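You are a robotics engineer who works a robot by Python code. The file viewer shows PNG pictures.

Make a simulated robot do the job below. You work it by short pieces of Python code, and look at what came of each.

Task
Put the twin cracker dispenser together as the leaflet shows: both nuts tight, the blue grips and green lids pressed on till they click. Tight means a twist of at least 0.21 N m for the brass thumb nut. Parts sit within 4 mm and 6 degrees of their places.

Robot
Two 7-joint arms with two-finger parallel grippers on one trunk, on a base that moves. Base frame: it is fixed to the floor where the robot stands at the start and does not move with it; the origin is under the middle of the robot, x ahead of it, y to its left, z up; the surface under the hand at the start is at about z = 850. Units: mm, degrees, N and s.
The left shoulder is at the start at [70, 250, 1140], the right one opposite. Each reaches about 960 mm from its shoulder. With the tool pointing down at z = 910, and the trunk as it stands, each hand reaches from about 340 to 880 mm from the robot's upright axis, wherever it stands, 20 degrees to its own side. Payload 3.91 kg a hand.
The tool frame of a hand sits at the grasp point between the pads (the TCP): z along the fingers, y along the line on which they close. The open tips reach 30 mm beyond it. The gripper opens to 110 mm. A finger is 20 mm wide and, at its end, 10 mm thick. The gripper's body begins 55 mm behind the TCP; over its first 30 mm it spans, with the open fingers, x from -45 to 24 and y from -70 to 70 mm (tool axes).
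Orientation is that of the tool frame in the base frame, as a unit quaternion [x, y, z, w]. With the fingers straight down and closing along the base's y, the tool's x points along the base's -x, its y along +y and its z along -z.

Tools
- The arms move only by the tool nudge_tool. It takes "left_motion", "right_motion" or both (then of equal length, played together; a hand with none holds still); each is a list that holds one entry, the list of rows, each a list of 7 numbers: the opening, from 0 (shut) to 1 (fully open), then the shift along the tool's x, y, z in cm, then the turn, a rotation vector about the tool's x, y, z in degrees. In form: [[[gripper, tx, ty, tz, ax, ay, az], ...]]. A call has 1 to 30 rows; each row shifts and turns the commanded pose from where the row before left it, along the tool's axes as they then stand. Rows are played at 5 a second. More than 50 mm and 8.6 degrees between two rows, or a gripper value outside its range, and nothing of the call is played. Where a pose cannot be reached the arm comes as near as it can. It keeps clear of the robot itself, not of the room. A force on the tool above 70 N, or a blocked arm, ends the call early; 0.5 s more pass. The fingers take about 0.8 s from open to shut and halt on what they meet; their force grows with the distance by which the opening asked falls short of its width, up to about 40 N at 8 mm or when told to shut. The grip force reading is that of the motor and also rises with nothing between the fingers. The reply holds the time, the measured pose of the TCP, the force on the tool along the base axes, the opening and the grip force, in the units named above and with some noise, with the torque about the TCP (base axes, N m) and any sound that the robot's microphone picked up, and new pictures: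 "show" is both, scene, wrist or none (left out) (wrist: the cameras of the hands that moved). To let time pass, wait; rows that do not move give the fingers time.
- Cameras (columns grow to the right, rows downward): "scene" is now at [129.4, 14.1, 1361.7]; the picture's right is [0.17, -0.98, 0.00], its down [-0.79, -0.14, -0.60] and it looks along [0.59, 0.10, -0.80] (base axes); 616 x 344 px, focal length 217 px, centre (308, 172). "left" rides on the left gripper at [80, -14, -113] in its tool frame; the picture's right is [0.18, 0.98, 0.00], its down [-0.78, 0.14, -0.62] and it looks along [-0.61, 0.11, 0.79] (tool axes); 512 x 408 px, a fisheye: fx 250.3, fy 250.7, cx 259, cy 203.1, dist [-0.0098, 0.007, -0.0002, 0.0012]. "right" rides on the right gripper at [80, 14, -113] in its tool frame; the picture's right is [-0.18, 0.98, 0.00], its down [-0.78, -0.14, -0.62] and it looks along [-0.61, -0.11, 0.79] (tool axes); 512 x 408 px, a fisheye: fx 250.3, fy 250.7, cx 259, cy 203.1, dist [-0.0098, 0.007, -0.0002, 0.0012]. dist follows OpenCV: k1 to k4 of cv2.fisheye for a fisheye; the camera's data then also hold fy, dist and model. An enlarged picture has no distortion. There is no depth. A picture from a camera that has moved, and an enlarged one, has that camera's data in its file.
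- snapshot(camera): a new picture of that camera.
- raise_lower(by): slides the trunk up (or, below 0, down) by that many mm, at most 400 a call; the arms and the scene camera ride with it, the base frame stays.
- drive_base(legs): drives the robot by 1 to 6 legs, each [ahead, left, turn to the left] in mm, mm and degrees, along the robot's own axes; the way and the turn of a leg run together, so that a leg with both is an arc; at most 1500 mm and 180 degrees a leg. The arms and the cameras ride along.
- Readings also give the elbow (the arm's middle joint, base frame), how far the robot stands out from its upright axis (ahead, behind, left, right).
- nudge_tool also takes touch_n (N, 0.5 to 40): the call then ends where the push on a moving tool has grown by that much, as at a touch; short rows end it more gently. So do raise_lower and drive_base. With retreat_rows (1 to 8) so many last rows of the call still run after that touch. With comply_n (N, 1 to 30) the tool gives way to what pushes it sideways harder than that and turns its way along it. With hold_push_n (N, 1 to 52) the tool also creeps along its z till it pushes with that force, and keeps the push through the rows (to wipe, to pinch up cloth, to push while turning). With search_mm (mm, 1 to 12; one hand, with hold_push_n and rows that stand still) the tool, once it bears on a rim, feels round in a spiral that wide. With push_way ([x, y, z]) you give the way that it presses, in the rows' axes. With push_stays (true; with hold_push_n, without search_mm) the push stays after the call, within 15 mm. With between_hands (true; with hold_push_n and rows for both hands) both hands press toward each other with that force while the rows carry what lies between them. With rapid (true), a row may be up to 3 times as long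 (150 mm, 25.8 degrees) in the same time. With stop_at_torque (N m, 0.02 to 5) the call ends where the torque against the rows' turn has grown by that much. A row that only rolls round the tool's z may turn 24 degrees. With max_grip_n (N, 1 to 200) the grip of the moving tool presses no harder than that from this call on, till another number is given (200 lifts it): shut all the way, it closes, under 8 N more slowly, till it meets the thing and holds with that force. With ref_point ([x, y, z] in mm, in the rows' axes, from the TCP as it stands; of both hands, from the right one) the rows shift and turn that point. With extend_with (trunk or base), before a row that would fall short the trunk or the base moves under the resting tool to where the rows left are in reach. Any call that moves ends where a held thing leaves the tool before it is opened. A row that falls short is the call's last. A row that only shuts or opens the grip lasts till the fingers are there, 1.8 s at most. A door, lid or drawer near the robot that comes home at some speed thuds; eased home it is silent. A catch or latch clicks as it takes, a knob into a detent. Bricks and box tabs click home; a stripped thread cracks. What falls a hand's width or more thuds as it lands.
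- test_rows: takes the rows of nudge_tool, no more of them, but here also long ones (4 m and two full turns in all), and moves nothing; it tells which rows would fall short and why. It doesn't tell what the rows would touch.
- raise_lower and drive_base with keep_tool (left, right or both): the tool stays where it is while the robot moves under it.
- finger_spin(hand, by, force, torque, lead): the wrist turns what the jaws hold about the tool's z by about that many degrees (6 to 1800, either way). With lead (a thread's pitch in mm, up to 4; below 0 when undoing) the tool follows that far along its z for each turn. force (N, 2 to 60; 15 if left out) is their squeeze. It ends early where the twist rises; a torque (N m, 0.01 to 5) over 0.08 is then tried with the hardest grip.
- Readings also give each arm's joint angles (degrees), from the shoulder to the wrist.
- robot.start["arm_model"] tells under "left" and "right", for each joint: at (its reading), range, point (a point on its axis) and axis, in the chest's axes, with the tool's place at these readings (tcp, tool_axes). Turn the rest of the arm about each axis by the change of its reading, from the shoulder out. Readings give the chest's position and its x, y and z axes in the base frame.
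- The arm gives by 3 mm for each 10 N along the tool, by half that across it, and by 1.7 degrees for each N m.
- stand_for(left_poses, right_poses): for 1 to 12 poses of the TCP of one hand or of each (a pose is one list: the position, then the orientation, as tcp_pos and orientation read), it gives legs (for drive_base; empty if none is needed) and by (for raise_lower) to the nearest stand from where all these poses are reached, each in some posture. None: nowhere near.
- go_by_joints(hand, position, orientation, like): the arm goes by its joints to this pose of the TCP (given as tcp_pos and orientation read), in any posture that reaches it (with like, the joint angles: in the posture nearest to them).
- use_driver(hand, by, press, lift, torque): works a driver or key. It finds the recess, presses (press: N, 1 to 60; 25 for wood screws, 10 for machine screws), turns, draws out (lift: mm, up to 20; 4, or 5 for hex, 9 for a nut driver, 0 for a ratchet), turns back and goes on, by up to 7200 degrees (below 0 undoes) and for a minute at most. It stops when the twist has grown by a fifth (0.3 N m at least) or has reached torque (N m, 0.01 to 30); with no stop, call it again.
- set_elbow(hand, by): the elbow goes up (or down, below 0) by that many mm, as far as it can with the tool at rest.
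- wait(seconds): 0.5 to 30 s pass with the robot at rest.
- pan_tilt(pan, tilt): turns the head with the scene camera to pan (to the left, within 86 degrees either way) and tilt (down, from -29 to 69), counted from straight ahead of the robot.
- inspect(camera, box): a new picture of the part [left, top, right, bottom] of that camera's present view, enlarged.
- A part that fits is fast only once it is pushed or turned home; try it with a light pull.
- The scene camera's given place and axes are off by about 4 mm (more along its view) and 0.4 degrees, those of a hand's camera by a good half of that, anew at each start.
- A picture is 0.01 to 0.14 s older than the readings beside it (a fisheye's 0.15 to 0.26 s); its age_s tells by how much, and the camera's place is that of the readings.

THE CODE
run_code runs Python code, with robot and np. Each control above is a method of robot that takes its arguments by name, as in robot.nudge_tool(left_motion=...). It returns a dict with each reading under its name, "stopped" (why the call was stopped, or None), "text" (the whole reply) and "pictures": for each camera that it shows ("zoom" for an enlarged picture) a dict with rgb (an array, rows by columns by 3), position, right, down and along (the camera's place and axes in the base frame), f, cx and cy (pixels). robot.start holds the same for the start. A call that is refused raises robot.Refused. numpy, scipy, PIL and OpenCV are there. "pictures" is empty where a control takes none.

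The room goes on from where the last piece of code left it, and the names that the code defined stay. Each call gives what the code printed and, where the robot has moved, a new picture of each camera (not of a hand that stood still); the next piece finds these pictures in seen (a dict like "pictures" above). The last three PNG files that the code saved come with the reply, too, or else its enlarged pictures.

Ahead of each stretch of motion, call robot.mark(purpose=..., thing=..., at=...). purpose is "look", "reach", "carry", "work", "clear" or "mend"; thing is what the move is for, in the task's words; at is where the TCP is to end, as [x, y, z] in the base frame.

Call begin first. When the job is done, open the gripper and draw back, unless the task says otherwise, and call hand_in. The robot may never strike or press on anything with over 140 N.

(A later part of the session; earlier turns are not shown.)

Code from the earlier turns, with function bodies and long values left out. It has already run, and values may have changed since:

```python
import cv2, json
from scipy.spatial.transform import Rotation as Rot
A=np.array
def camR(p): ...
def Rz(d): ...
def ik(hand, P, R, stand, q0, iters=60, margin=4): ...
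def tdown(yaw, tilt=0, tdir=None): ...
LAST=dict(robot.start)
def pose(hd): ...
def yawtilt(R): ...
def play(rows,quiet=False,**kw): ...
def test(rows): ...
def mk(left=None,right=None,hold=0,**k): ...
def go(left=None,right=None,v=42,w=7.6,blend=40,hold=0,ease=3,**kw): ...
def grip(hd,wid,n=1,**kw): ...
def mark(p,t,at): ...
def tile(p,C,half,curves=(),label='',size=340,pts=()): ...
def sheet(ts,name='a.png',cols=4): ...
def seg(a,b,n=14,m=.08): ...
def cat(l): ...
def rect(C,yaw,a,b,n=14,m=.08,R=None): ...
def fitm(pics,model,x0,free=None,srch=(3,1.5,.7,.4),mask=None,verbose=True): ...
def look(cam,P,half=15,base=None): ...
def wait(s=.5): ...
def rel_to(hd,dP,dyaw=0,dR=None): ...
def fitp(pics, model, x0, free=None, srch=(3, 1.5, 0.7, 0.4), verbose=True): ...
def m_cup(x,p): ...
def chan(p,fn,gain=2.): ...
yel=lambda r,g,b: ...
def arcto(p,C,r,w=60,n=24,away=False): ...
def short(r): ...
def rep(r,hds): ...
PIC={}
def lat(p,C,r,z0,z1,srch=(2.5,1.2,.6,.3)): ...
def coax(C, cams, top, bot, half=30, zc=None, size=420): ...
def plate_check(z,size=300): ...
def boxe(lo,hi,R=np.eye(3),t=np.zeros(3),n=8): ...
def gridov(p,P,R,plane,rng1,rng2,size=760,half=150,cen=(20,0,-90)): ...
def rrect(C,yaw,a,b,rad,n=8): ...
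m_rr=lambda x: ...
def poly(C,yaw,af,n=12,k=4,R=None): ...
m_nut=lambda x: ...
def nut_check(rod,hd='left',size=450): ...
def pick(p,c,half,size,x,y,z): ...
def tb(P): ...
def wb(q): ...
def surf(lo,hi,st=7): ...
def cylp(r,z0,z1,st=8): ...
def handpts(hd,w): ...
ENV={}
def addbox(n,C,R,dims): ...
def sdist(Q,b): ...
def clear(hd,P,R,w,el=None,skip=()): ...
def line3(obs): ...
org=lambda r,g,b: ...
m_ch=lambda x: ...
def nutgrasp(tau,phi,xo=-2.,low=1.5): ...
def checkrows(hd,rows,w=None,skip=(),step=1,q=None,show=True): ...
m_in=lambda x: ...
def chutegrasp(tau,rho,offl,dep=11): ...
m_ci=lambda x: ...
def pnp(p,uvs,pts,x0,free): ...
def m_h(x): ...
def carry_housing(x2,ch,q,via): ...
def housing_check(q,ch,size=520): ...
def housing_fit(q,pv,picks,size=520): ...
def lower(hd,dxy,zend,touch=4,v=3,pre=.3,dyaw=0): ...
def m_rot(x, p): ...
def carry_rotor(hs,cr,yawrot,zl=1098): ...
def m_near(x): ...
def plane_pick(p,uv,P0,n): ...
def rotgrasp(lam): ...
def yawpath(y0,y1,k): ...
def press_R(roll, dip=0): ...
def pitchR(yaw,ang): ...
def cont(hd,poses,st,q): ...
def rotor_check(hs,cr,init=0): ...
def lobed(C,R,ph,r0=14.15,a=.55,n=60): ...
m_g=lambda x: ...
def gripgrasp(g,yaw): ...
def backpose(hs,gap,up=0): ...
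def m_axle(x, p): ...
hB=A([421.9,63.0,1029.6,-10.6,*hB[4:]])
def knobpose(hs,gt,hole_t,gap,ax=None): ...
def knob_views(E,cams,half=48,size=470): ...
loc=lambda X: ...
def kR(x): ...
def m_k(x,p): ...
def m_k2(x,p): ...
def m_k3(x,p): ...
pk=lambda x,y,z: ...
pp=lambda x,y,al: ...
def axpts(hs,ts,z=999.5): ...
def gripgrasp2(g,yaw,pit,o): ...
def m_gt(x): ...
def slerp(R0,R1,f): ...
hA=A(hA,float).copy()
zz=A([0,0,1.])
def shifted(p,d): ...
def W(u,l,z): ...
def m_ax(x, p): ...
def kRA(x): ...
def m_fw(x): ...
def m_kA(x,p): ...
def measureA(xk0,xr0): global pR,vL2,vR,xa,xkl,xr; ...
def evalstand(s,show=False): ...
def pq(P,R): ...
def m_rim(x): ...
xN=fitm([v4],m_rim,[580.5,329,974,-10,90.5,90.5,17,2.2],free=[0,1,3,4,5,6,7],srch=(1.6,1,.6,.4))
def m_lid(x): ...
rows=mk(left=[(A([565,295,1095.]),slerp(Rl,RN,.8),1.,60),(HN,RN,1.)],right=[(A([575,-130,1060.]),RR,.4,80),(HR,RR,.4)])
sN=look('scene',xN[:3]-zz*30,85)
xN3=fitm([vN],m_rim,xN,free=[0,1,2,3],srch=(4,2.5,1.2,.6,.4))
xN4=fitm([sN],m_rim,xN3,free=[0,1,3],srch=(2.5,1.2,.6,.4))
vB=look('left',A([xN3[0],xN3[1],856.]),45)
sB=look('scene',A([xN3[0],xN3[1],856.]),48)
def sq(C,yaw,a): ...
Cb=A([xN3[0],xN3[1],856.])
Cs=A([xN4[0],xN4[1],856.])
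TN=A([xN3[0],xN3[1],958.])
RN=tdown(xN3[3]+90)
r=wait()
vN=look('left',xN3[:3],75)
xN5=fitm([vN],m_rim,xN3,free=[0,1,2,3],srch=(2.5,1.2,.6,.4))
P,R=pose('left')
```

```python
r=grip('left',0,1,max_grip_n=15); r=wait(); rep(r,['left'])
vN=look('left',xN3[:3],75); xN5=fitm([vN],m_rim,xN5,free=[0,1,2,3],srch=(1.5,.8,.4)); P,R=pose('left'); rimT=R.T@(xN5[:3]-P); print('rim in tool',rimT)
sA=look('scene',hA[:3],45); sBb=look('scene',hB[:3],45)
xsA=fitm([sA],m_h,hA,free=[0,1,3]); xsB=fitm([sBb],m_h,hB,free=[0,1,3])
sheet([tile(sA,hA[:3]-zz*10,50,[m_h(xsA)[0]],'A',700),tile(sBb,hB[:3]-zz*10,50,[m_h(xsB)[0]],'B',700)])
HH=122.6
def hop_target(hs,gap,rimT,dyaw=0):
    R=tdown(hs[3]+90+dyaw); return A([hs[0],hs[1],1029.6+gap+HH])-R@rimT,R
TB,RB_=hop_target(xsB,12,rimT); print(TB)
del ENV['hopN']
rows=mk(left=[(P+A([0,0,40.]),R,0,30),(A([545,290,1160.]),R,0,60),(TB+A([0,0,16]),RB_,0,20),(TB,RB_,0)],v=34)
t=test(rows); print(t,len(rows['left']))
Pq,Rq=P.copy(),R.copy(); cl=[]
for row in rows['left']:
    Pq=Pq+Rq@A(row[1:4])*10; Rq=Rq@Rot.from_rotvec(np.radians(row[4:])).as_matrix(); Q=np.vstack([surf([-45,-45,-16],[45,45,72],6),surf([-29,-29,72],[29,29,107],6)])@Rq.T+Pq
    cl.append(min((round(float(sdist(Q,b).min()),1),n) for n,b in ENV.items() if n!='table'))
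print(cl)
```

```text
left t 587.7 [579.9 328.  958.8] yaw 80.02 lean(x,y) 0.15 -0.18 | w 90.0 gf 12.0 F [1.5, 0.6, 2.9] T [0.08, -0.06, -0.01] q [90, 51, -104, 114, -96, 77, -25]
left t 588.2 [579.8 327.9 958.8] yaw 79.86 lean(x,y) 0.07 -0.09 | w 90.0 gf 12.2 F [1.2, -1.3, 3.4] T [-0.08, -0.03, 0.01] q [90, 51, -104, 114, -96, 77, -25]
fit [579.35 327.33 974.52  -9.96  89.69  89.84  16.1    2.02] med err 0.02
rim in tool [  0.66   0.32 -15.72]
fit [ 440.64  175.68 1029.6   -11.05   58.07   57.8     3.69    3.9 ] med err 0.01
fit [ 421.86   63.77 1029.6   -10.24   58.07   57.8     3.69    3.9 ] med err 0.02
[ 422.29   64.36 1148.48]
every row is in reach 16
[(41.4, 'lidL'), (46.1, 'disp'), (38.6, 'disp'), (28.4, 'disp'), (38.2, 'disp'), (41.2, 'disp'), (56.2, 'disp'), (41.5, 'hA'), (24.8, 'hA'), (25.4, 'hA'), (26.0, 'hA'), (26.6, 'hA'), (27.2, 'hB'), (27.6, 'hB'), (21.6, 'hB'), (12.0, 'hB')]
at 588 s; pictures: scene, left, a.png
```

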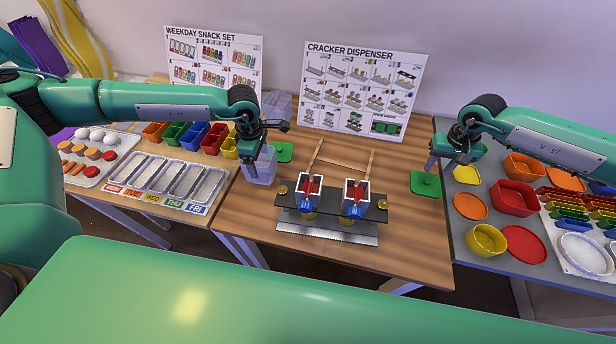

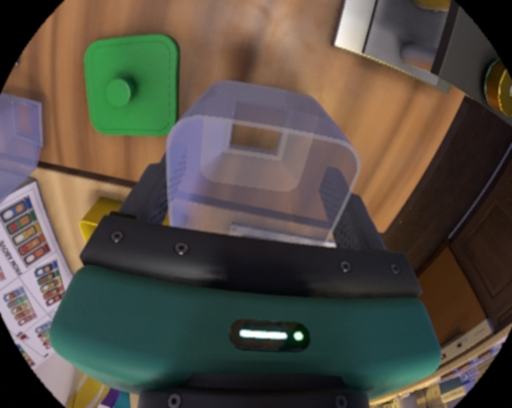

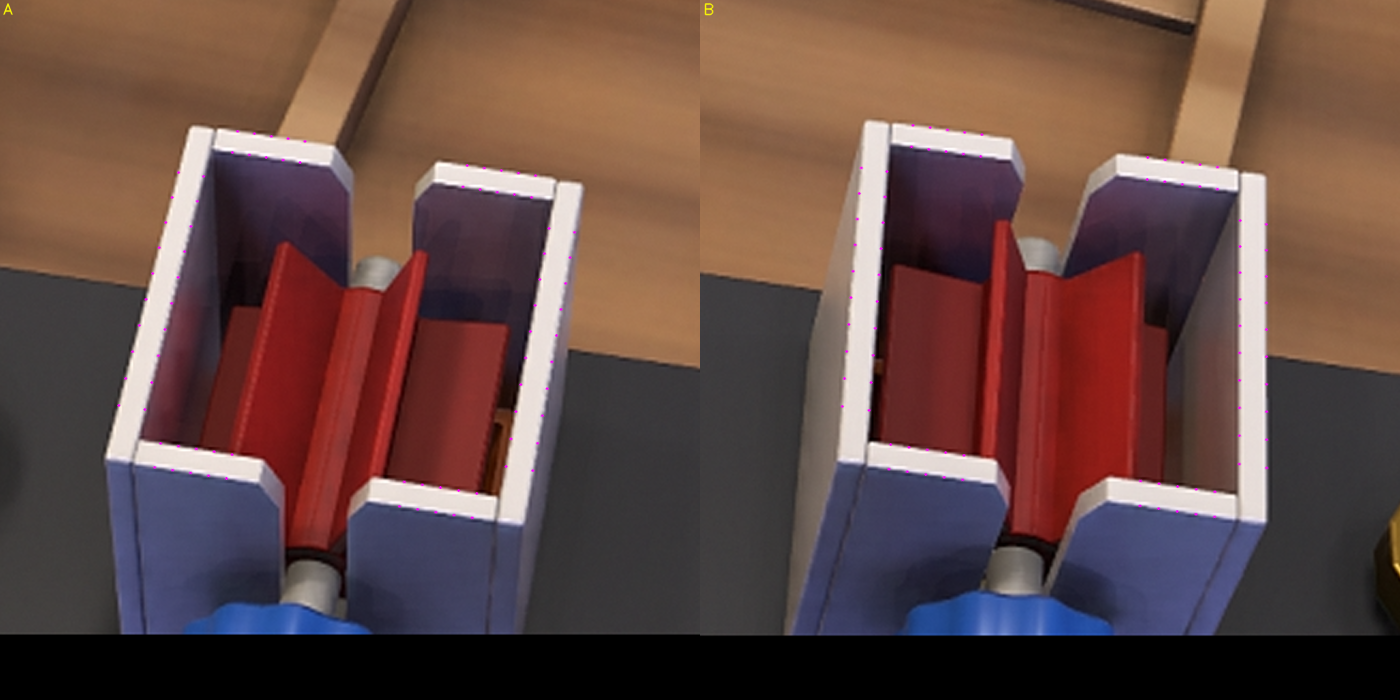

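```python
PIC['hop0']=look('left',A([xN5[0],xN5[1],856.]),45); PIC['hop0P']=pose('left')
mark('carry','clear hopper',TB-zz*19)
r=play(rows); r=wait(); rep(r,['left'])
P,R=pose('left'); rimC=P+R@rimT; botC=rimC+R[:,2]*HH; print('bottom',botC,'housing',xsB[:4])
vH=look('left',botC,52); sH=look('scene',botC,55); rH=look('right',botC,55)
def hop_curves(P,R,rimT):
    c=P+R@rimT; return [rect(c+R[:,2]*HH,0,44.3,44.3,R=R)[0],rect(c+R[:,2]*HH,0,48.5,48.5,R=R)[0]]
sheet([tile(v,botC,50,hop_curves(P,R,rimT)+[m_h(xsB)[0]],v['cam'],800) for v in(vH,sH)])
```

```text
left t 593.0 [ 423.6   64.  1147.1] yaw 79.93 lean(x,y) -0.13 0.34 | w 90.0 gf 12.3 F [0.0, -0.8, -1.6] T [0.01, -0.02, 0.0] q [108, 12, -92, 112, -72, 86, 9]
left t 593.5 [ 423.7   63.8 1146.8] yaw 79.93 lean(x,y) -0.13 0.34 | w 90.0 gf 12.5 F [0.4, 0.6, -1.3] T [0.0, 0.01, -0.01] q [108, 12, -92, 112, -72, 86, 9]
bottom [ 423.02   63.84 1039.92] housing [ 421.86   63.77 1029.6   -10.24]
at 593 s; pictures: scene, left, a.png
```

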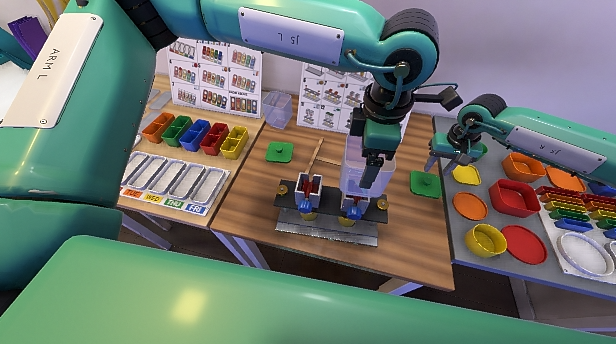

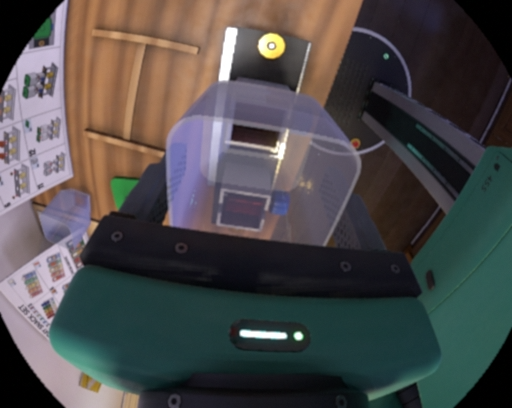

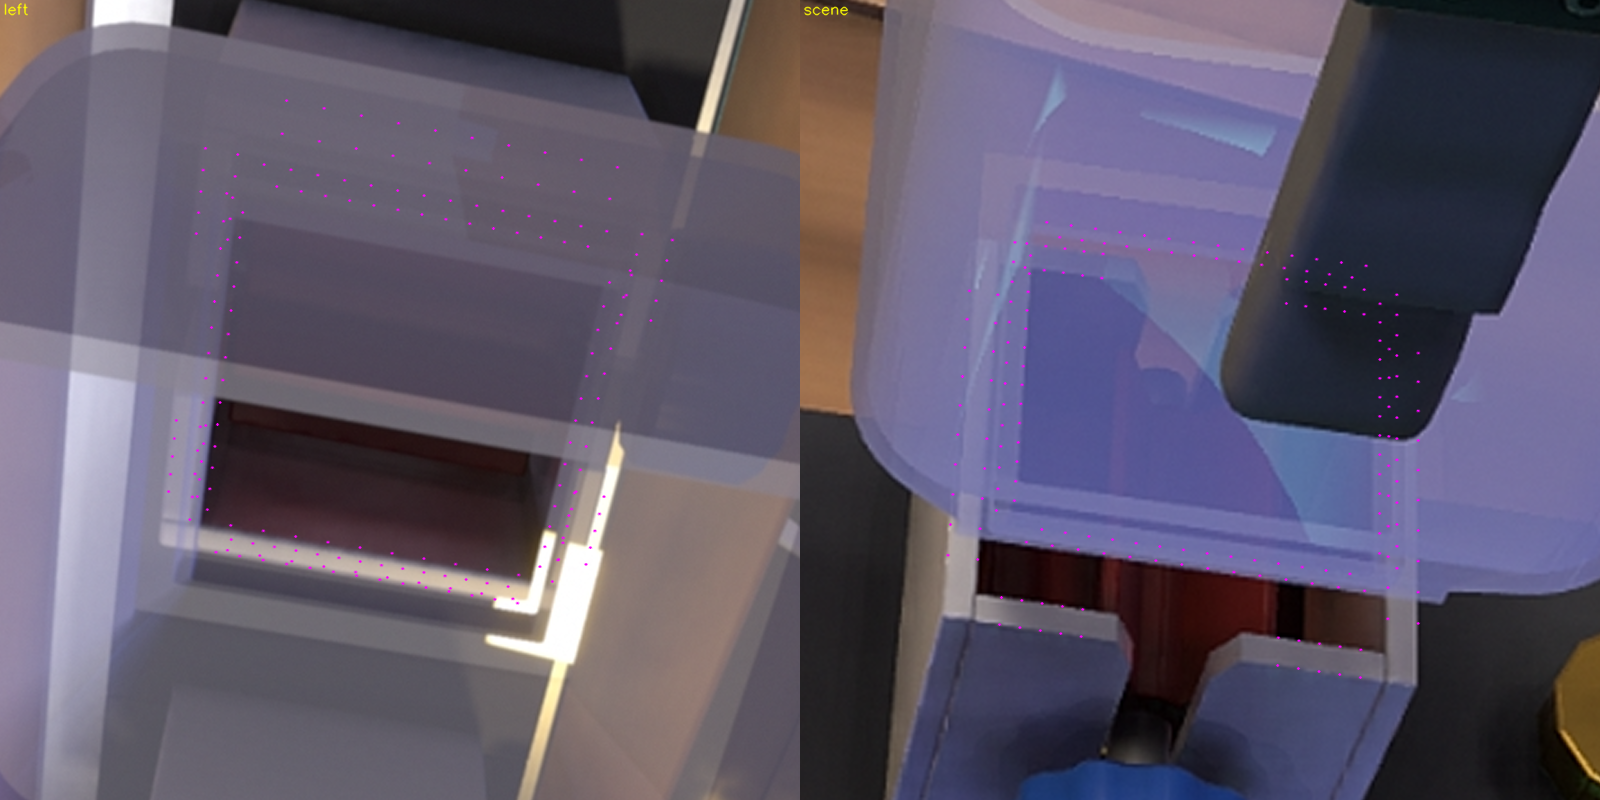

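```python
def enh(im,clip=4,g=4):
    lab=cv2.cvtColor(im,cv2.COLOR_RGB2LAB); lab[...,0]=cv2.createCLAHE(clip,(g,g)).apply(lab[...,0]); return cv2.cvtColor(lab,cv2.COLOR_LAB2RGB)
def enhp(p,clip=4,g=4):
    q={k:v for k,v in p.items() if k!='_g'}; q['rgb']=enh(p['rgb'],clip,g); return q
vR_=look('left',rimC,78)
def m_rimT(x,P=None,R=None):
    if P is None: P,R=pose('left')
    K=R@Rot.from_rotvec(np.radians(x[3:6])).as_matrix(); a,t=m_rim([0,0,0,0,89.75,89.75,16.1,2.02]); k=a[:,0]>-15
    return P+R@A(x[:3])+a[k]@K.T,t[k]@K.T
xt=fitm([vR_],m_rimT,np.r_[rimT,0,0,0],srch=(1.5,.8,.4)); xt0=fitm([vN],lambda x:m_rimT(x,*PIC['hop0P']),np.r_[rimT,0,0,0],srch=(1.5,.8,.4))
vA_=look('left',hA[:3],45); xlA=fitm([vA_],m_h,xsA,free=[0,1,3],srch=(3,1.5,.7,.4))
sheet([tile(enhp(vH),botC,42,[m_h(xsB)[0]],'housing',800),tile(enhp(vH),botC,42,hop_curves(P,R,rimT)[:1],'hopper',800),tile(enhp(vA_),hA[:3],42,[m_h(xlA)[0]],'A',800),tile(enhp(PIC['hop0']),A([xN5[0],xN5[1],852.]),42,hop_curves(*PIC['hop0P'],rimT)[:1],'on table',800)],cols=2)
```

```text
fit [ -0.18  -0.5  -16.51   0.35  -0.23   0.05] med err 0.02
fit [  0.66   0.38 -15.72   0.09  -0.29  -0.14] med err 0.01
fit [ 441.39  177.04 1029.6   -11.02   58.07   57.8     3.69    3.9 ] med err 0.05
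at 593 s; pictures: a.png
```

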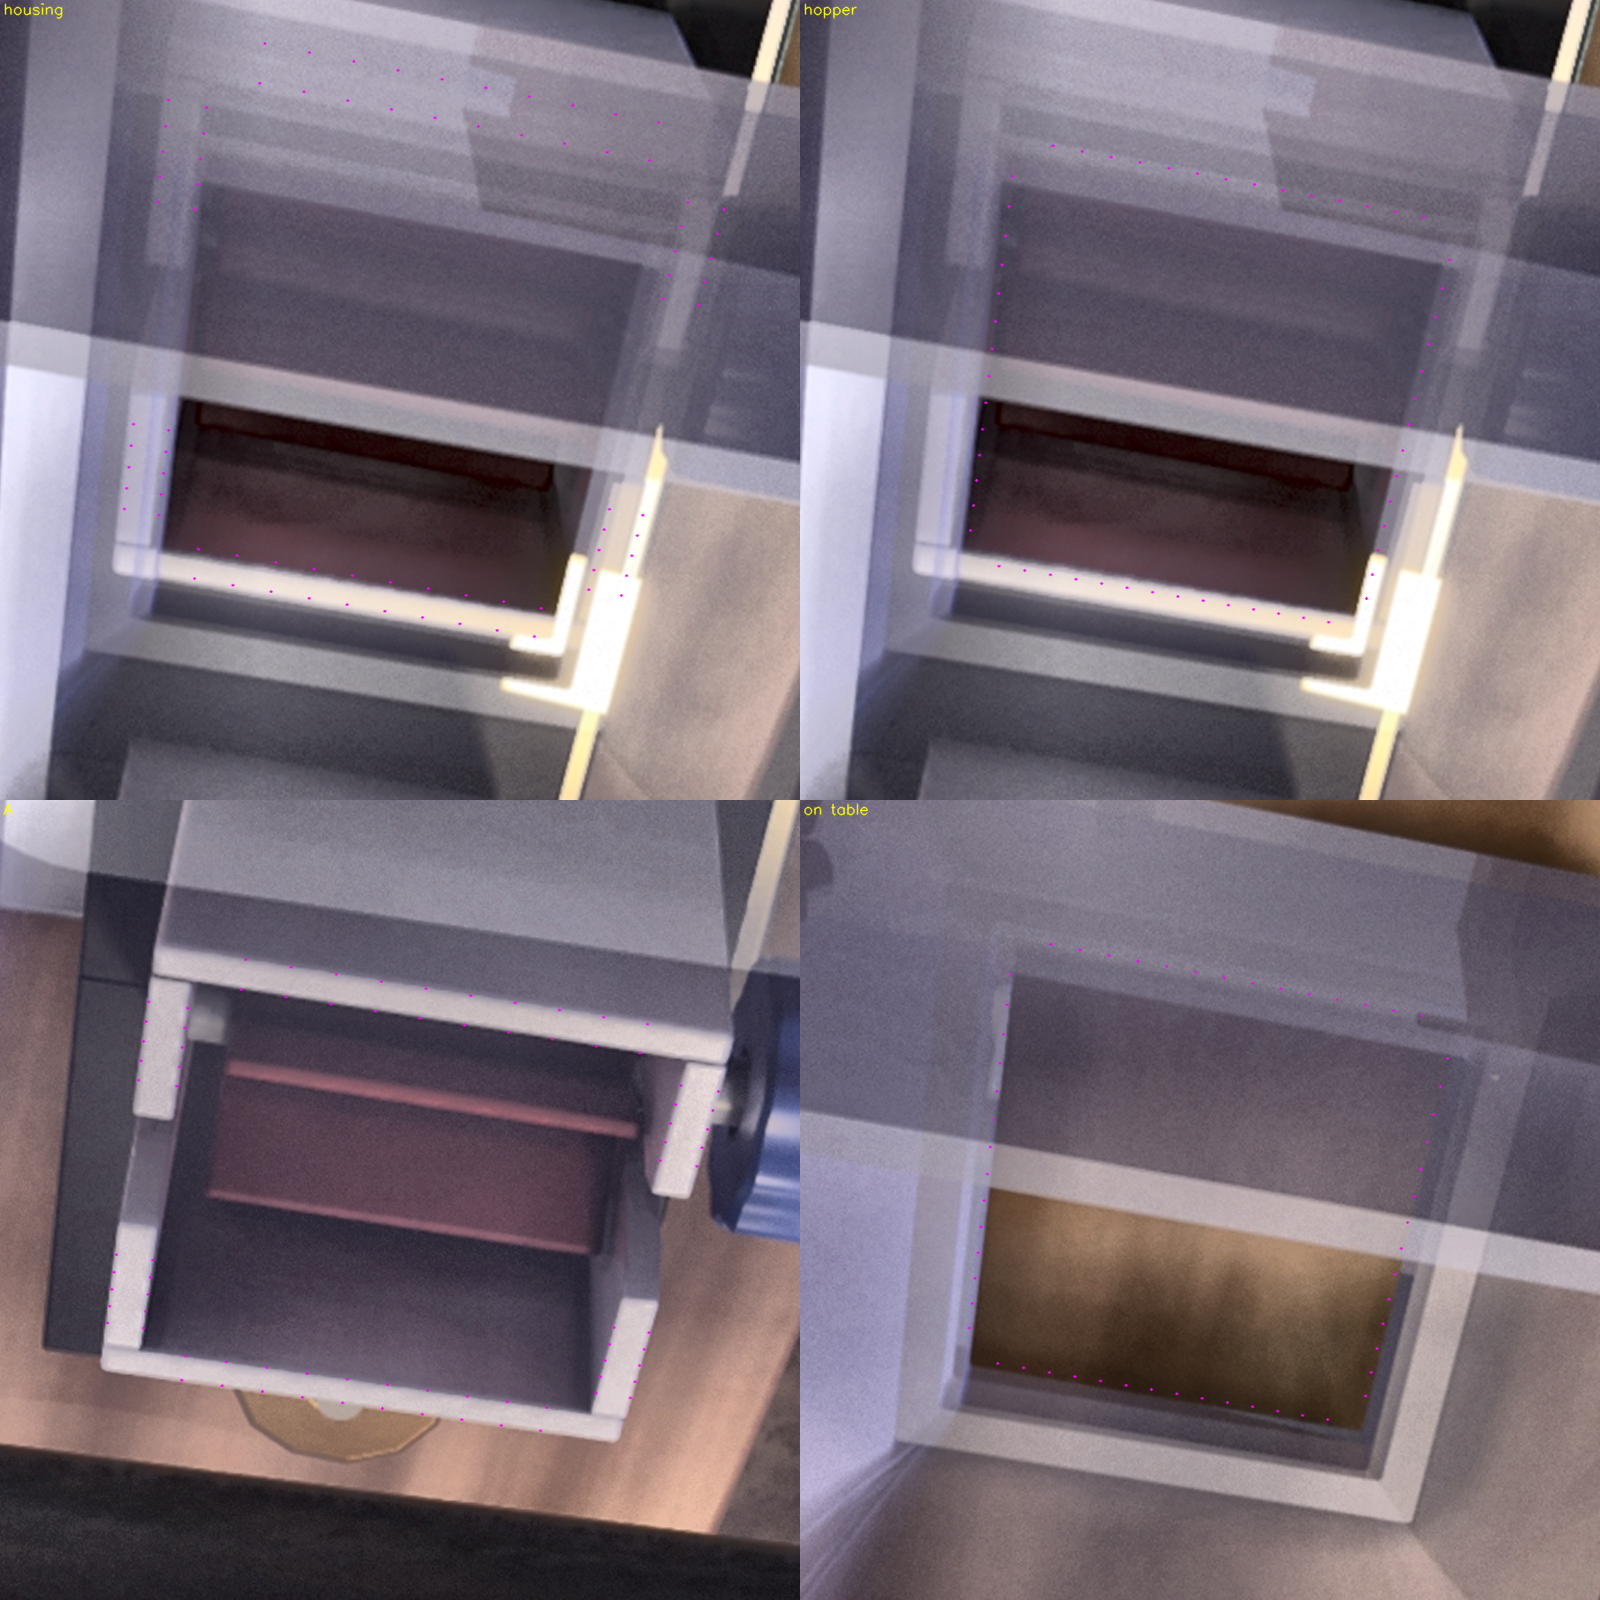

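```python
p0=PIC['hop0']; yw=xN5[3]+90
def edges3(C,K,a,sides=('far','l','r'),lo=-1,hi=.1):
    # K: tool axes; +x is the camera's side
    L=[]
    if 'far' in sides: L.append(seg(C+K@A([-a/2,-a/2,0]),C+K@A([-a/2,a/2,0]),14))
    if 'near' in sides: L.append(seg(C+K@A([a/2,-a/2,0]),C+K@A([a/2,a/2,0]),14))
    for s,nm in((1,'r'),(-1,'l')):
        if nm in sides: L.append(seg(C+K@A([lo*a/2,s*a/2,0]),C+K@A([hi*a/2,s*a/2,0]),10))
    return cat(L)
m_op=lambda x:edges3(A([x[0],x[1],852.]),tdown(x[2]),x[3])
xo=fitm([p0],m_op,[xN5[0],xN5[1],yw,44.3],srch=(1.2,.7,.4))
m_fl=lambda x:edges3(A([xo[0],xo[1],x[0]]),tdown(xo[2]),x[1])
xfl=fitm([p0],m_fl,[860.5,57.5],srch=(1.5,.7,.4)); xfi=fitm([p0],m_fl,[860.5,49],srch=(1,.7,.4))
C0=camR(p0); botCam=C0.T@(A([xo[0],xo[1],852.])-p0['position']); KCam=C0.T@tdown(xo[2])
def hop_in(p): 
    Cn=camR(p); return p['position']+Cn@botCam,Cn@KCam
def m_hb(x):
    K=tdown(x[2]+90); C=A([x[0],x[1],1029.6]); 
    return cat([edges3(C,K,57.9,('far',)),edges3(C,K,50.4,('far',)),edges3(C,K,58.07,('l','r'),-.9,-.42),edges3(C,K,58.07,('l',),.42,.9)])
xb=fitm([vH],m_hb,[xsB[0]+.6,xsB[1]+1.2,xsB[3]],srch=(1,.6,.4))
bc,K=hop_in(vH); print('spigot',bc,yawtilt(K),'housing',xb)
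m_fl2=lambda x:edges3(bc+K@A([x[0],x[1],-(xfl[0]-852)]),K,xfl[1]); d=fitm([vH],m_fl2,[0,0],srch=(1,.6,.4))
sheet([tile(enhp(p0),A([xo[0],xo[1],852.]),42,[m_op(xo)[0],m_fl(xfl)[0]],'on table',800),tile(enhp(vH),botC,42,[m_hb(xb)[0],m_fl2([0,0])[0]],'now',800)])
```

```text
fit [579.23 327.83  80.08  44.39] med err 0.00
fit [859.12  57.98] med err 0.00
fit [858.95  49.08] med err 0.00
fit [422.51  64.63 -10.55] med err 0.01
spigot [ 423.94   65.13 1040.73] yaw 80.11 lean(x,y) -0.15 0.37 housing [422.51  64.63 -10.55]
fit [ 0.14 -0.03] med err 0.01
at 593 s; pictures: a.png
```

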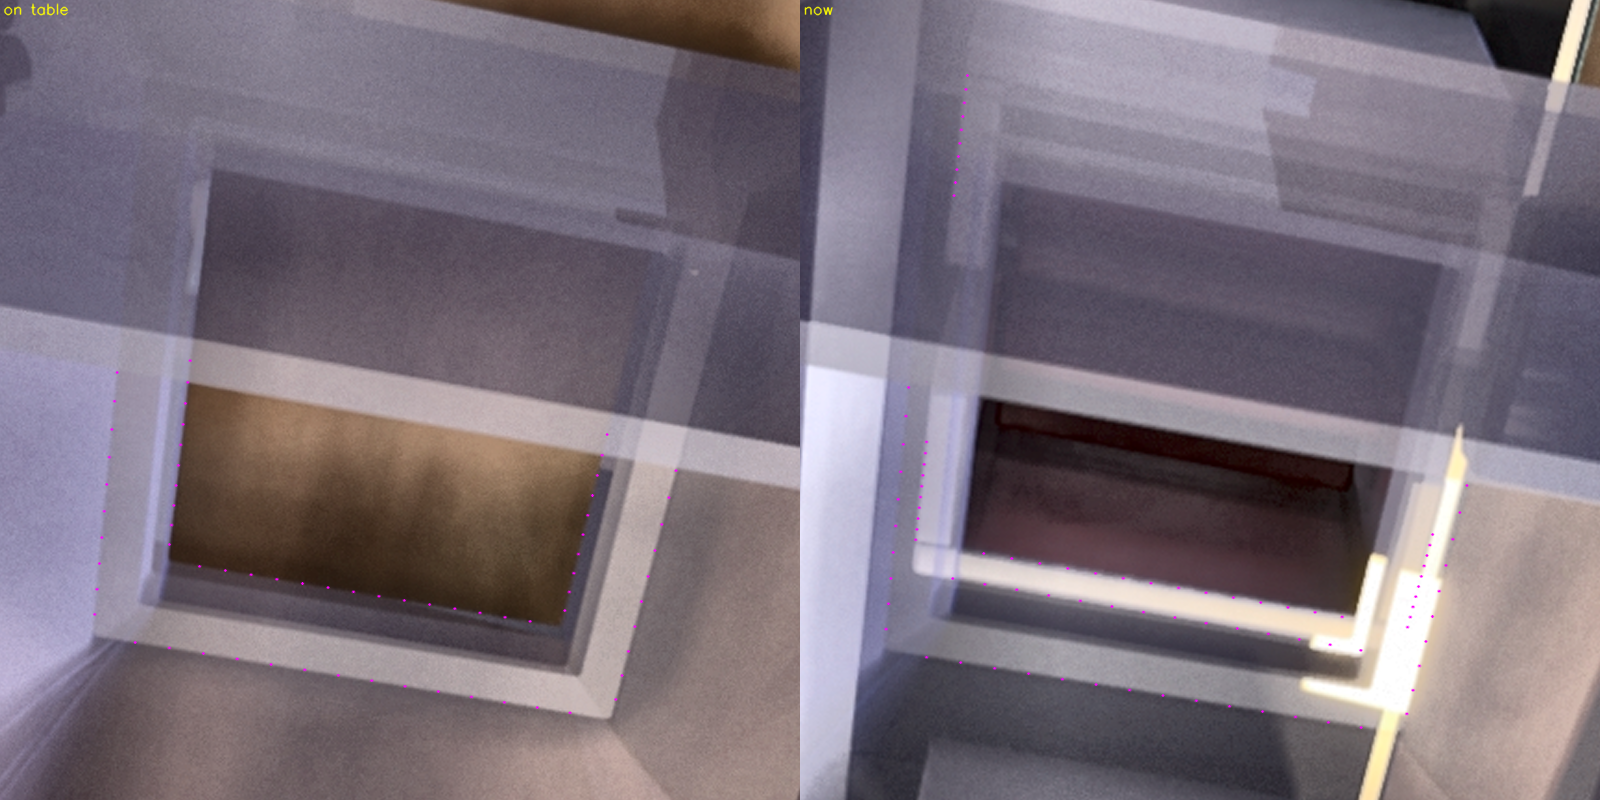

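```python
P,R=pose('left'); d=A([xb[0],xb[1],1032.8])-bc
r=go(left=[(P+d,Rz(-.45)@R,0)],v=4,ease=1,quiet=True); r=wait(); rep(r,['left'])
def hopcheck(xb):
    global vH,bc,K
    vH=look('left',A([xb[0],xb[1],1032.]),52); xb=fitm([vH],m_hb,xb,srch=(1.5,1,.6,.4)); bc,K=hop_in(vH); print('spigot',bc,yawtilt(K),'housing',xb,'off',bc[:2]-xb[:2])
    d=fitm([vH],m_fl2,[0,0],srch=(1,.6,.4)); sH=look('scene',bc,48)
    sheet([tile(enhp(vH),bc,42,[m_hb(xb)[0],m_fl2([0,0])[0]],'now',800),tile(enhp(sH,2),bc,42,[],'scene',800)]); return xb
xb=hopcheck(xb)
```

```text
left t 594.8 [ 423.7   64.3 1139.2] yaw 79.54 lean(x,y) -0.23 0.10 | w 90.0 gf 11.8 F [0.8, -0.2, -1.1] T [0.03, 0.01, -0.01] q [108, 12, -92, 112, -73, 85, 9]
fit [421.99  63.67 -10.23] med err 0.04
spigot [ 422.25   64.01 1033.72] yaw 79.65 lean(x,y) -0.39 0.15 housing [421.99  63.67 -10.23] off [0.26 0.34]
fit [ 0.09 -0.07] med err 0.02
at 595 s; pictures: scene, left, a.png
```

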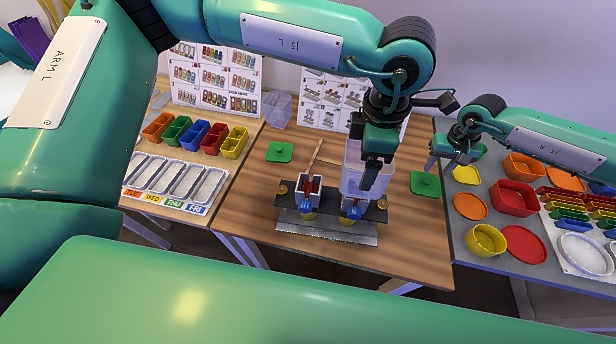

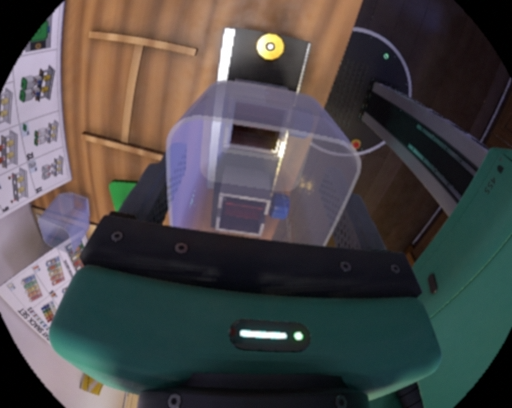

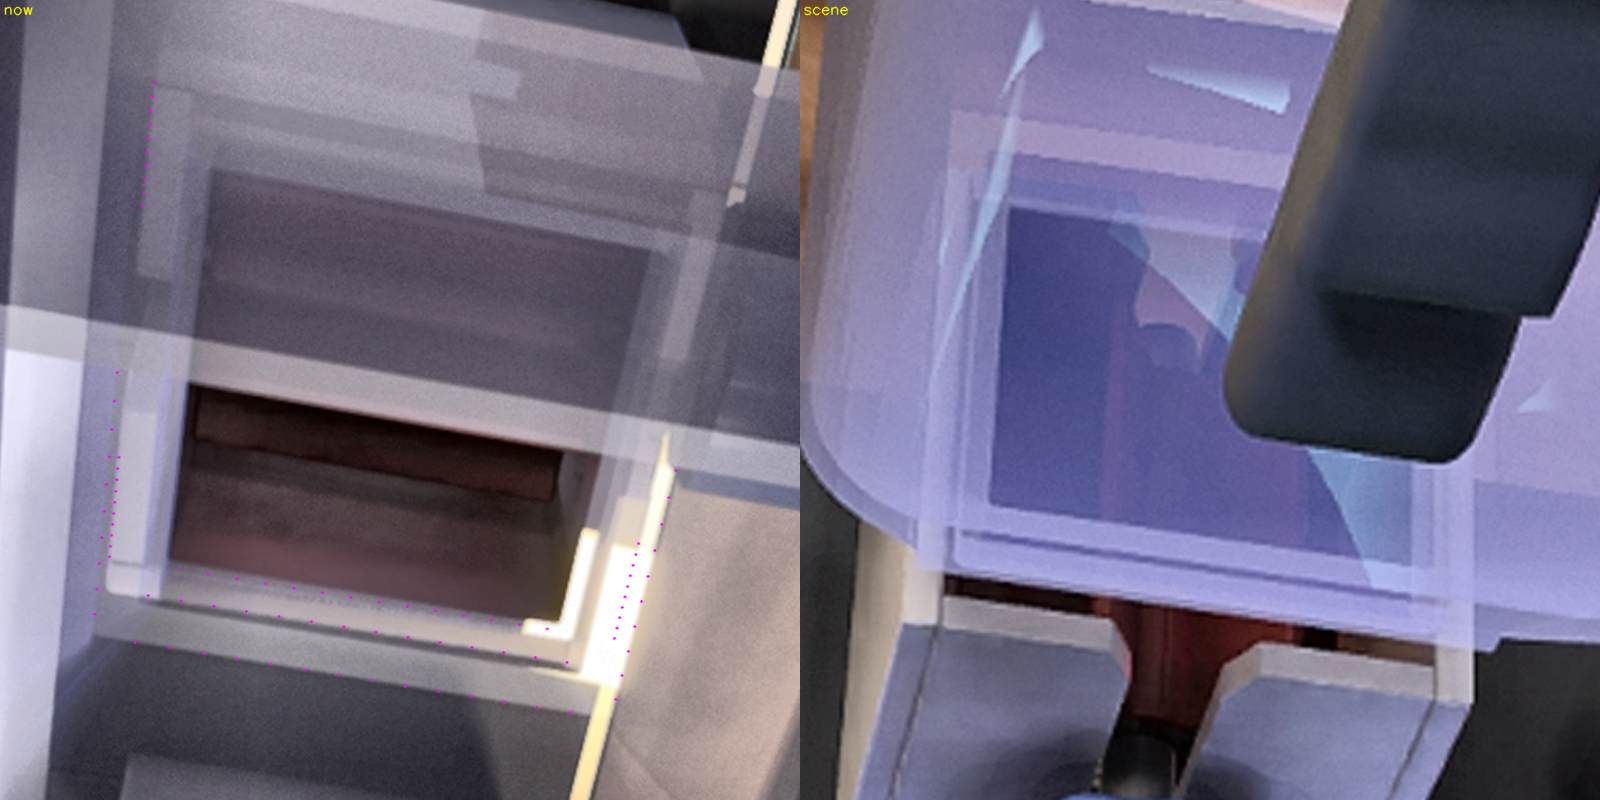

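```python
P,R=pose('left'); z0=P[2]-(bc[2]-1029.6)
r=lower('left',[-.25,-.3],z0-9.5,touch=4,v=2.2); r=wait(); rep(r,['left']); print('depth in housing',z0-pose('left')[0][2])
vH=look('left',A([xb[0],xb[1],1030.]),52); bc,K=hop_in(vH); print(bc,yawtilt(K)); sH=look('scene',bc,48); rH=look('right',bc,60)
sheet([tile(enhp(vH),bc,42,[m_fl2([0,0])[0]],'now',800),tile(enhp(sH,2),bc,42,[],'scene',800)])
```

```text
left t 597.0 [ 422.2   63.8 1130.2] yaw 79.54 lean(x,y) -0.23 0.10 | w 90.0 gf 12.6 F [0.3, 0.0, -0.8] T [-0.04, -0.03, 0.01] q [107, 12, -93, 112, -74, 84, 10]
  >> stopped in row 8 (left hand): the force on the tool changed by as much as was asked; the commanded pose now lies on the row's line, as far along as the tool got ["stopped in row 8 (left hand): the force on the tool changed by as much as was asked; the commanded pose now lies on the row's line, as far along as the tool got"]
left t 597.5 [ 422.    63.8 1130.2] yaw 79.54 lean(x,y) -0.23 0.10 | w 90.0 gf 12.1 F [-0.6, -0.2, 0.0] T [0.02, -0.01, 0.0] q [107, 12, -93, 112, -74, 84, 10]
depth in housing 4.8814031211788915
[ 423.     64.56 1024.16] yaw 79.80 lean(x,y) -0.22 0.11
at 598 s; pictures: scene, left, a.png
```

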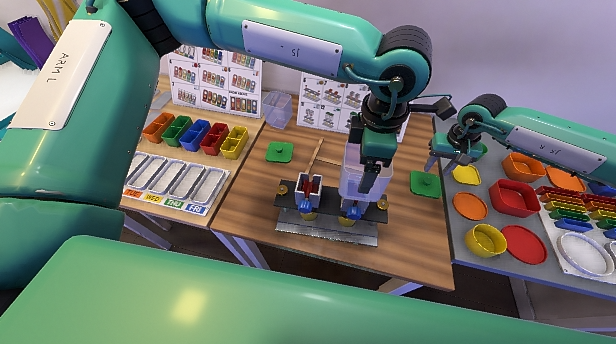

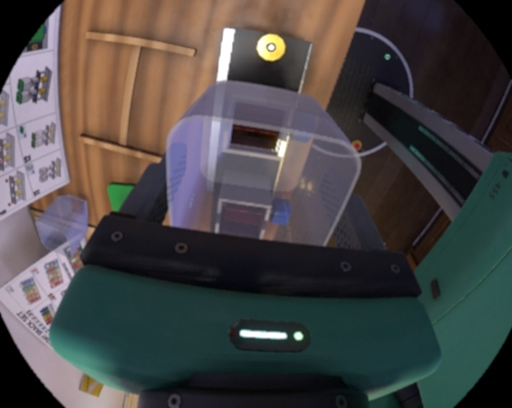

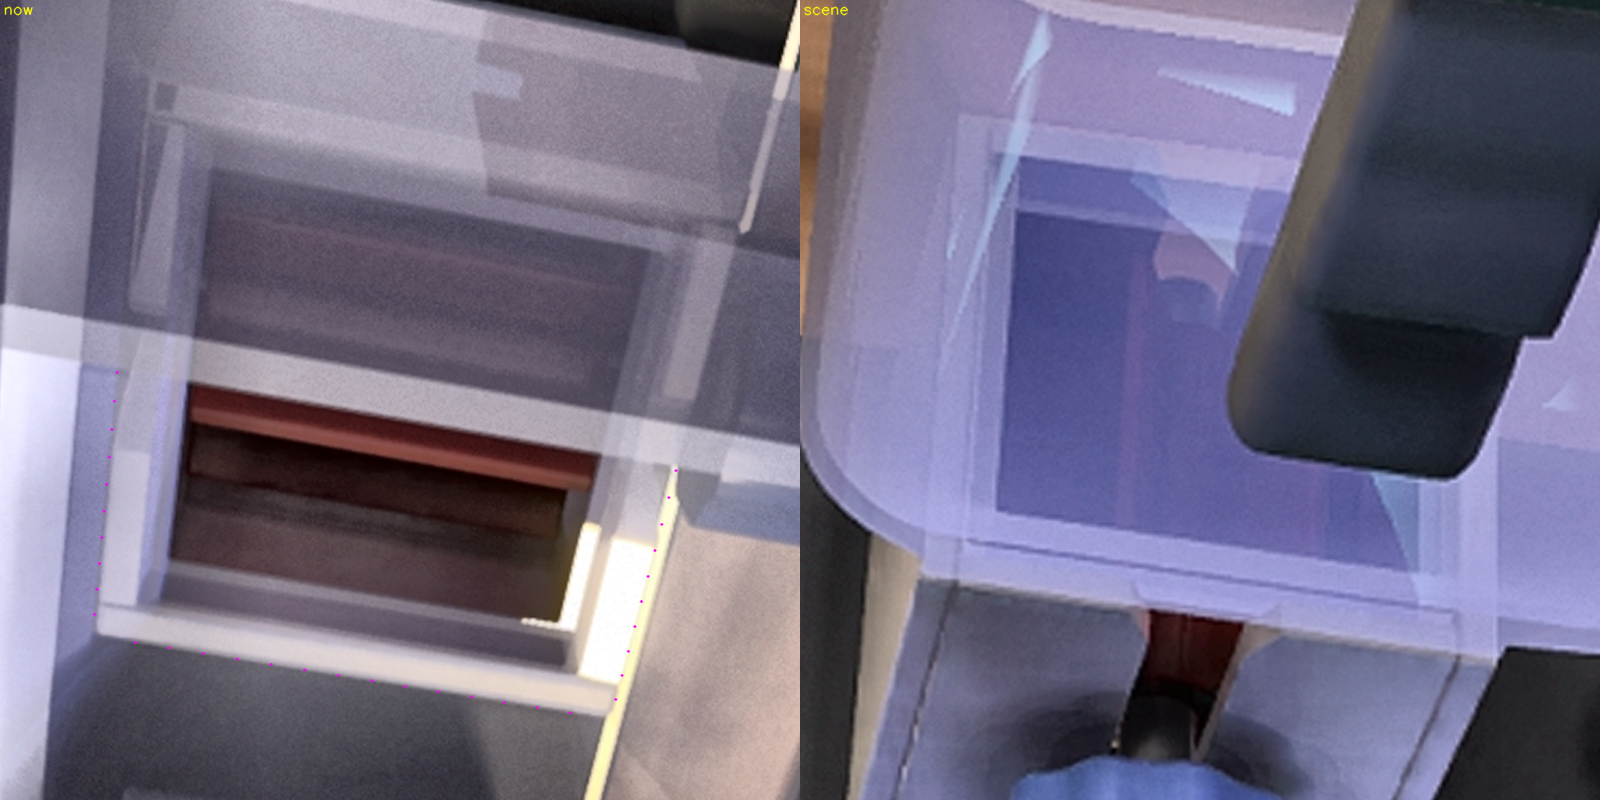

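```python
sF=look('scene',A([856,290,925.]),110); lF=look('left',A([856,290,925.]),110)
xF=fitm([PIC['hopF_r'],PIC['hopF_l'],sF],m_rim,[855,290,974.5,-21.7,89.75,89.75,16.1,2.02],free=[0,1,2,3],srch=(5,3,1.5,.8))
xFs=fitm([sF],m_rim,np.r_[xF[:2],974.5,xF[3:]],free=[0,1,3],srch=(3,1.5,.8))
def boxcurves(n):
    C,R,h=ENV[n]; return [surf(-h,h,25)@R.T+C]
sW=look('scene',A([880,290,960.]),230)
sheet([tile(sF,A([856,290,925.]),100,[m_rim(xFs)[0]],'scene',800),tile(sW,A([880,290,960.]),220,boxcurves('leaf')+boxcurves('leaf2'),'scene',800)])
addbox('hopF',[xF[0],xF[1],913],Rz(xF[3]),[90,90,123]); addbox('hopB',[422,64,1088],Rz(-10.3),[90,90,117])
x,y,th=LAST['robot x, y, heading']; st=(x,y,th,LAST['chest position'][2])
for yaw in (xF[3]+90,xF[3]):
    P=A([xF[0],xF[1],958.]); R=tdown(yaw); q,e,el=ik('left',P,R,st,A(LAST['left_joint angles']),300); print(yaw,e,np.round(q),np.round(el),clear('left',P,R,110,el,skip=('hopF',))[:5])
```

```text
fit [854.65 290.33 974.06 -22.02  89.75  89.75  16.1    2.02] med err 0.13
fit [854.31 290.29 974.5  -22.03  89.75  89.75  16.1    2.02] med err 0.10
67.9838208110106 0.3 [  87.   20. -101.   42.  -83.   80.  -79.] [ 537.  471. 1212.] [(45.0, 'body', 'leaf'), (48.9, 'finger', 'leaf'), (71.4, 'finger', 'lidL'), (73.7, 'body', 'leaf2'), (76.0, 'finger', 'table')]
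-22.0161791889894 2.2 [  84.   20.  -93.   43.  -90.   82. -168.] [ 536.  476. 1198.] [(40.1, 'finger', 'leaf2'), (45.6, 'finger', 'leaf'), (61.5, 'body', 'leaf2'), (62.4, 'body', 'leaf'), (73.5, 'finger', 'foot')]
at 598 s; pictures: a.png
```

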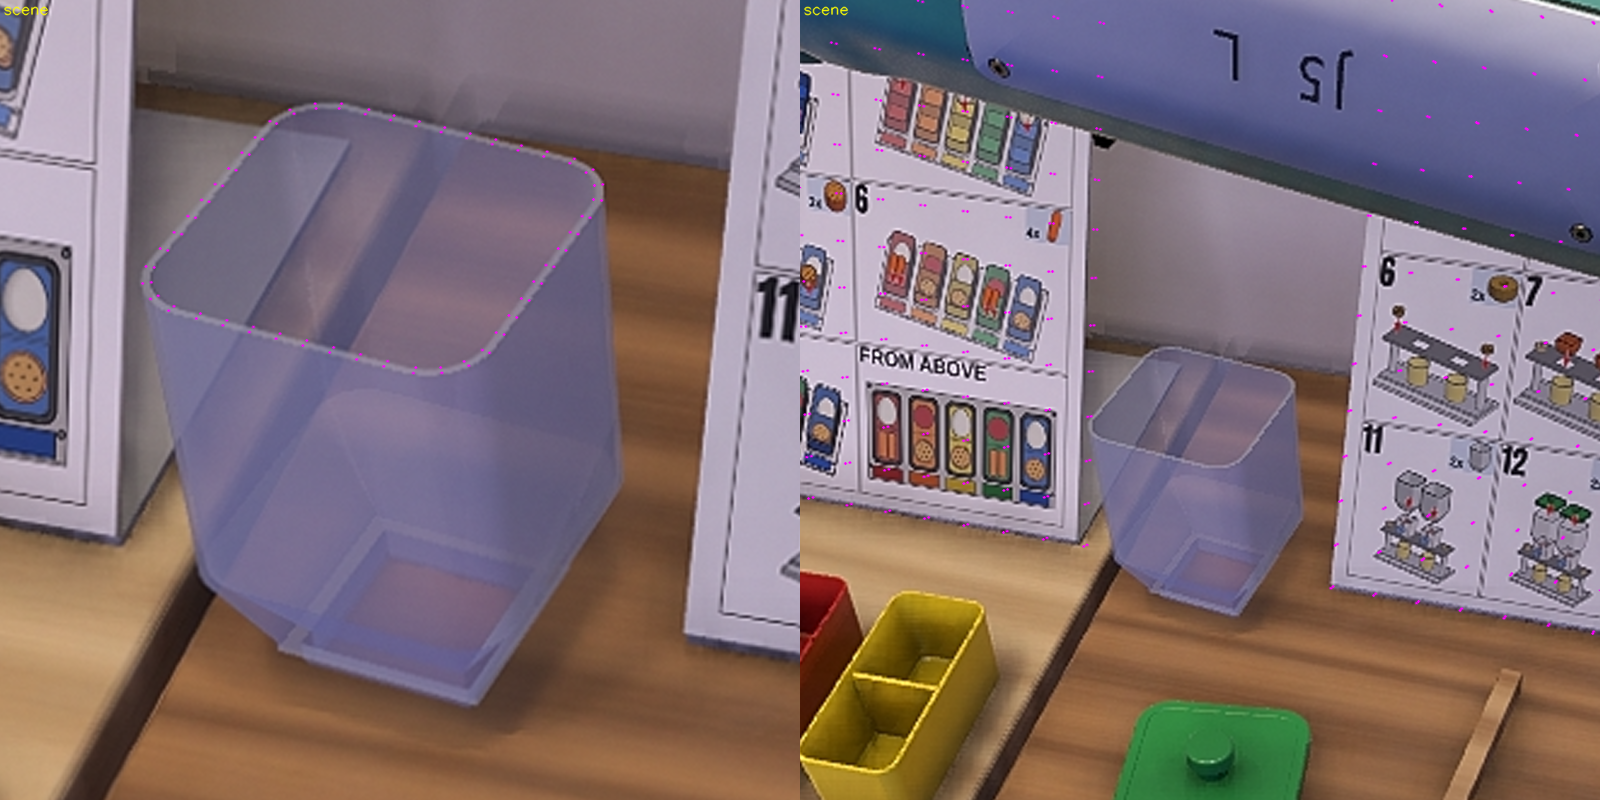

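```python
P,R=pose('left'); RF=tdown(xF[3]+90); HF=A([854.5,290.3,1020.])
mark('clear','clear hopper',P+zz*75)
r=grip('left',110,1,quiet=True)
rows=mk(left=[(P+zz*82,R,1.,20),(A([770,270,1130.]),RF,1.,90),(HF,RF,1.)],v=42)
o1=checkrows('left',rows['left']); t=test(rows); print(t,len(rows['left'])); print([o[0] for o in o1])
```

```text
min clearance [(9.4, 0, ('finger', 'hopB'), 0.3), (9.8, 1, ('finger', 'hopB'), 0.0), (18.4, 17, ('finger', 'hopF'), 0.0), (19.0, 4, ('finger', 'hopB'), 0.0)] ik 0.3
every row is in reach 18
[9.4, 9.8, 31.3, 26.8, 19.0, 30.3, 56.5, 90.9, 127.5, 154.4, 158.2, 138.4, 118.9, 96.7, 68.4, 42.0, 24.7, 18.4]
at 598 s; pictures: scene, left
```

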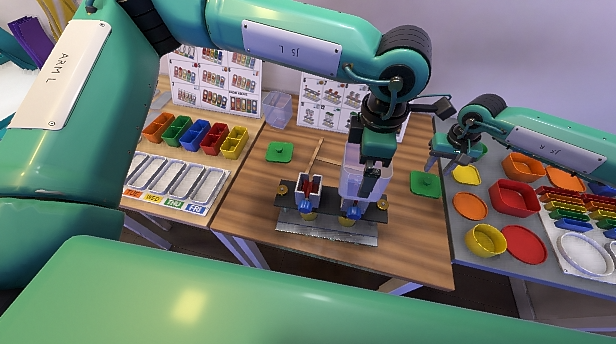

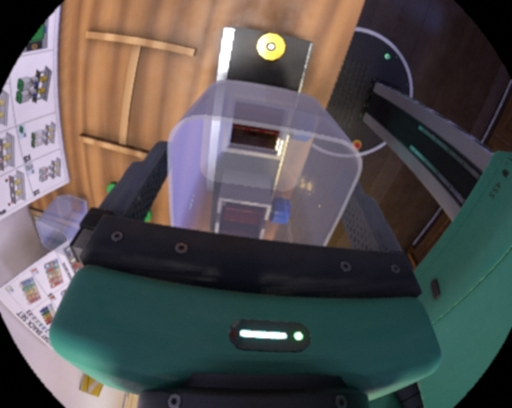

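```python
mark('reach','clear hopper',[854.5,290.3,958])
r=play(rows); r=wait(); rep(r,['left'])
vF=look('left',A([854.5,290.3,974.5]),70)
xF3=fitm([vF],m_rim,np.r_[854.5,290.3,974.5,xF[3:]],free=[0,1,2,3],srch=(4,2.5,1.2,.6,.4))
sB2=look('scene',A([422,64,1110.]),90); xHB=fitm([sB2],m_rim,[422,64,1146.5,-10.3,89.75,89.75,16.1,2.02],free=[0,1,2,3],srch=(3,1.5,.7,.4))
sheet([tile(vF,xF3[:3],68,[m_rim(xF3)[0]],'left',800),tile(sB2,A([422,64,1100.]),90,[m_rim(xHB)[0]],'scene',800)])
```

```text
left t 602.7 [ 856.5  286.2 1020.8] yaw 67.98 lean(x,y) 0.22 -0.13 | w 110.1 gf 0.1 F [-0.6, 0.4, 0.2] T [0.0, -0.04, 0.03] q [90, 22, -96, 48, -86, 86, -76]
left t 603.2 [ 856.4  286.2 1020.7] yaw 67.98 lean(x,y) 0.22 -0.13 | w 110.1 gf 0.1 F [1.1, -0.2, 0.5] T [0.0, -0.01, 0.01] q [90, 22, -96, 48, -86, 86, -76]
fit [854.46 290.56 974.22 -22.08  89.75  89.75  16.1    2.02] med err 0.01
fit [ 420.85   64.77 1146.73  -10.39   89.75   89.75   16.1     2.02] med err 0.02
at 603 s; pictures: scene, left, a.png
```

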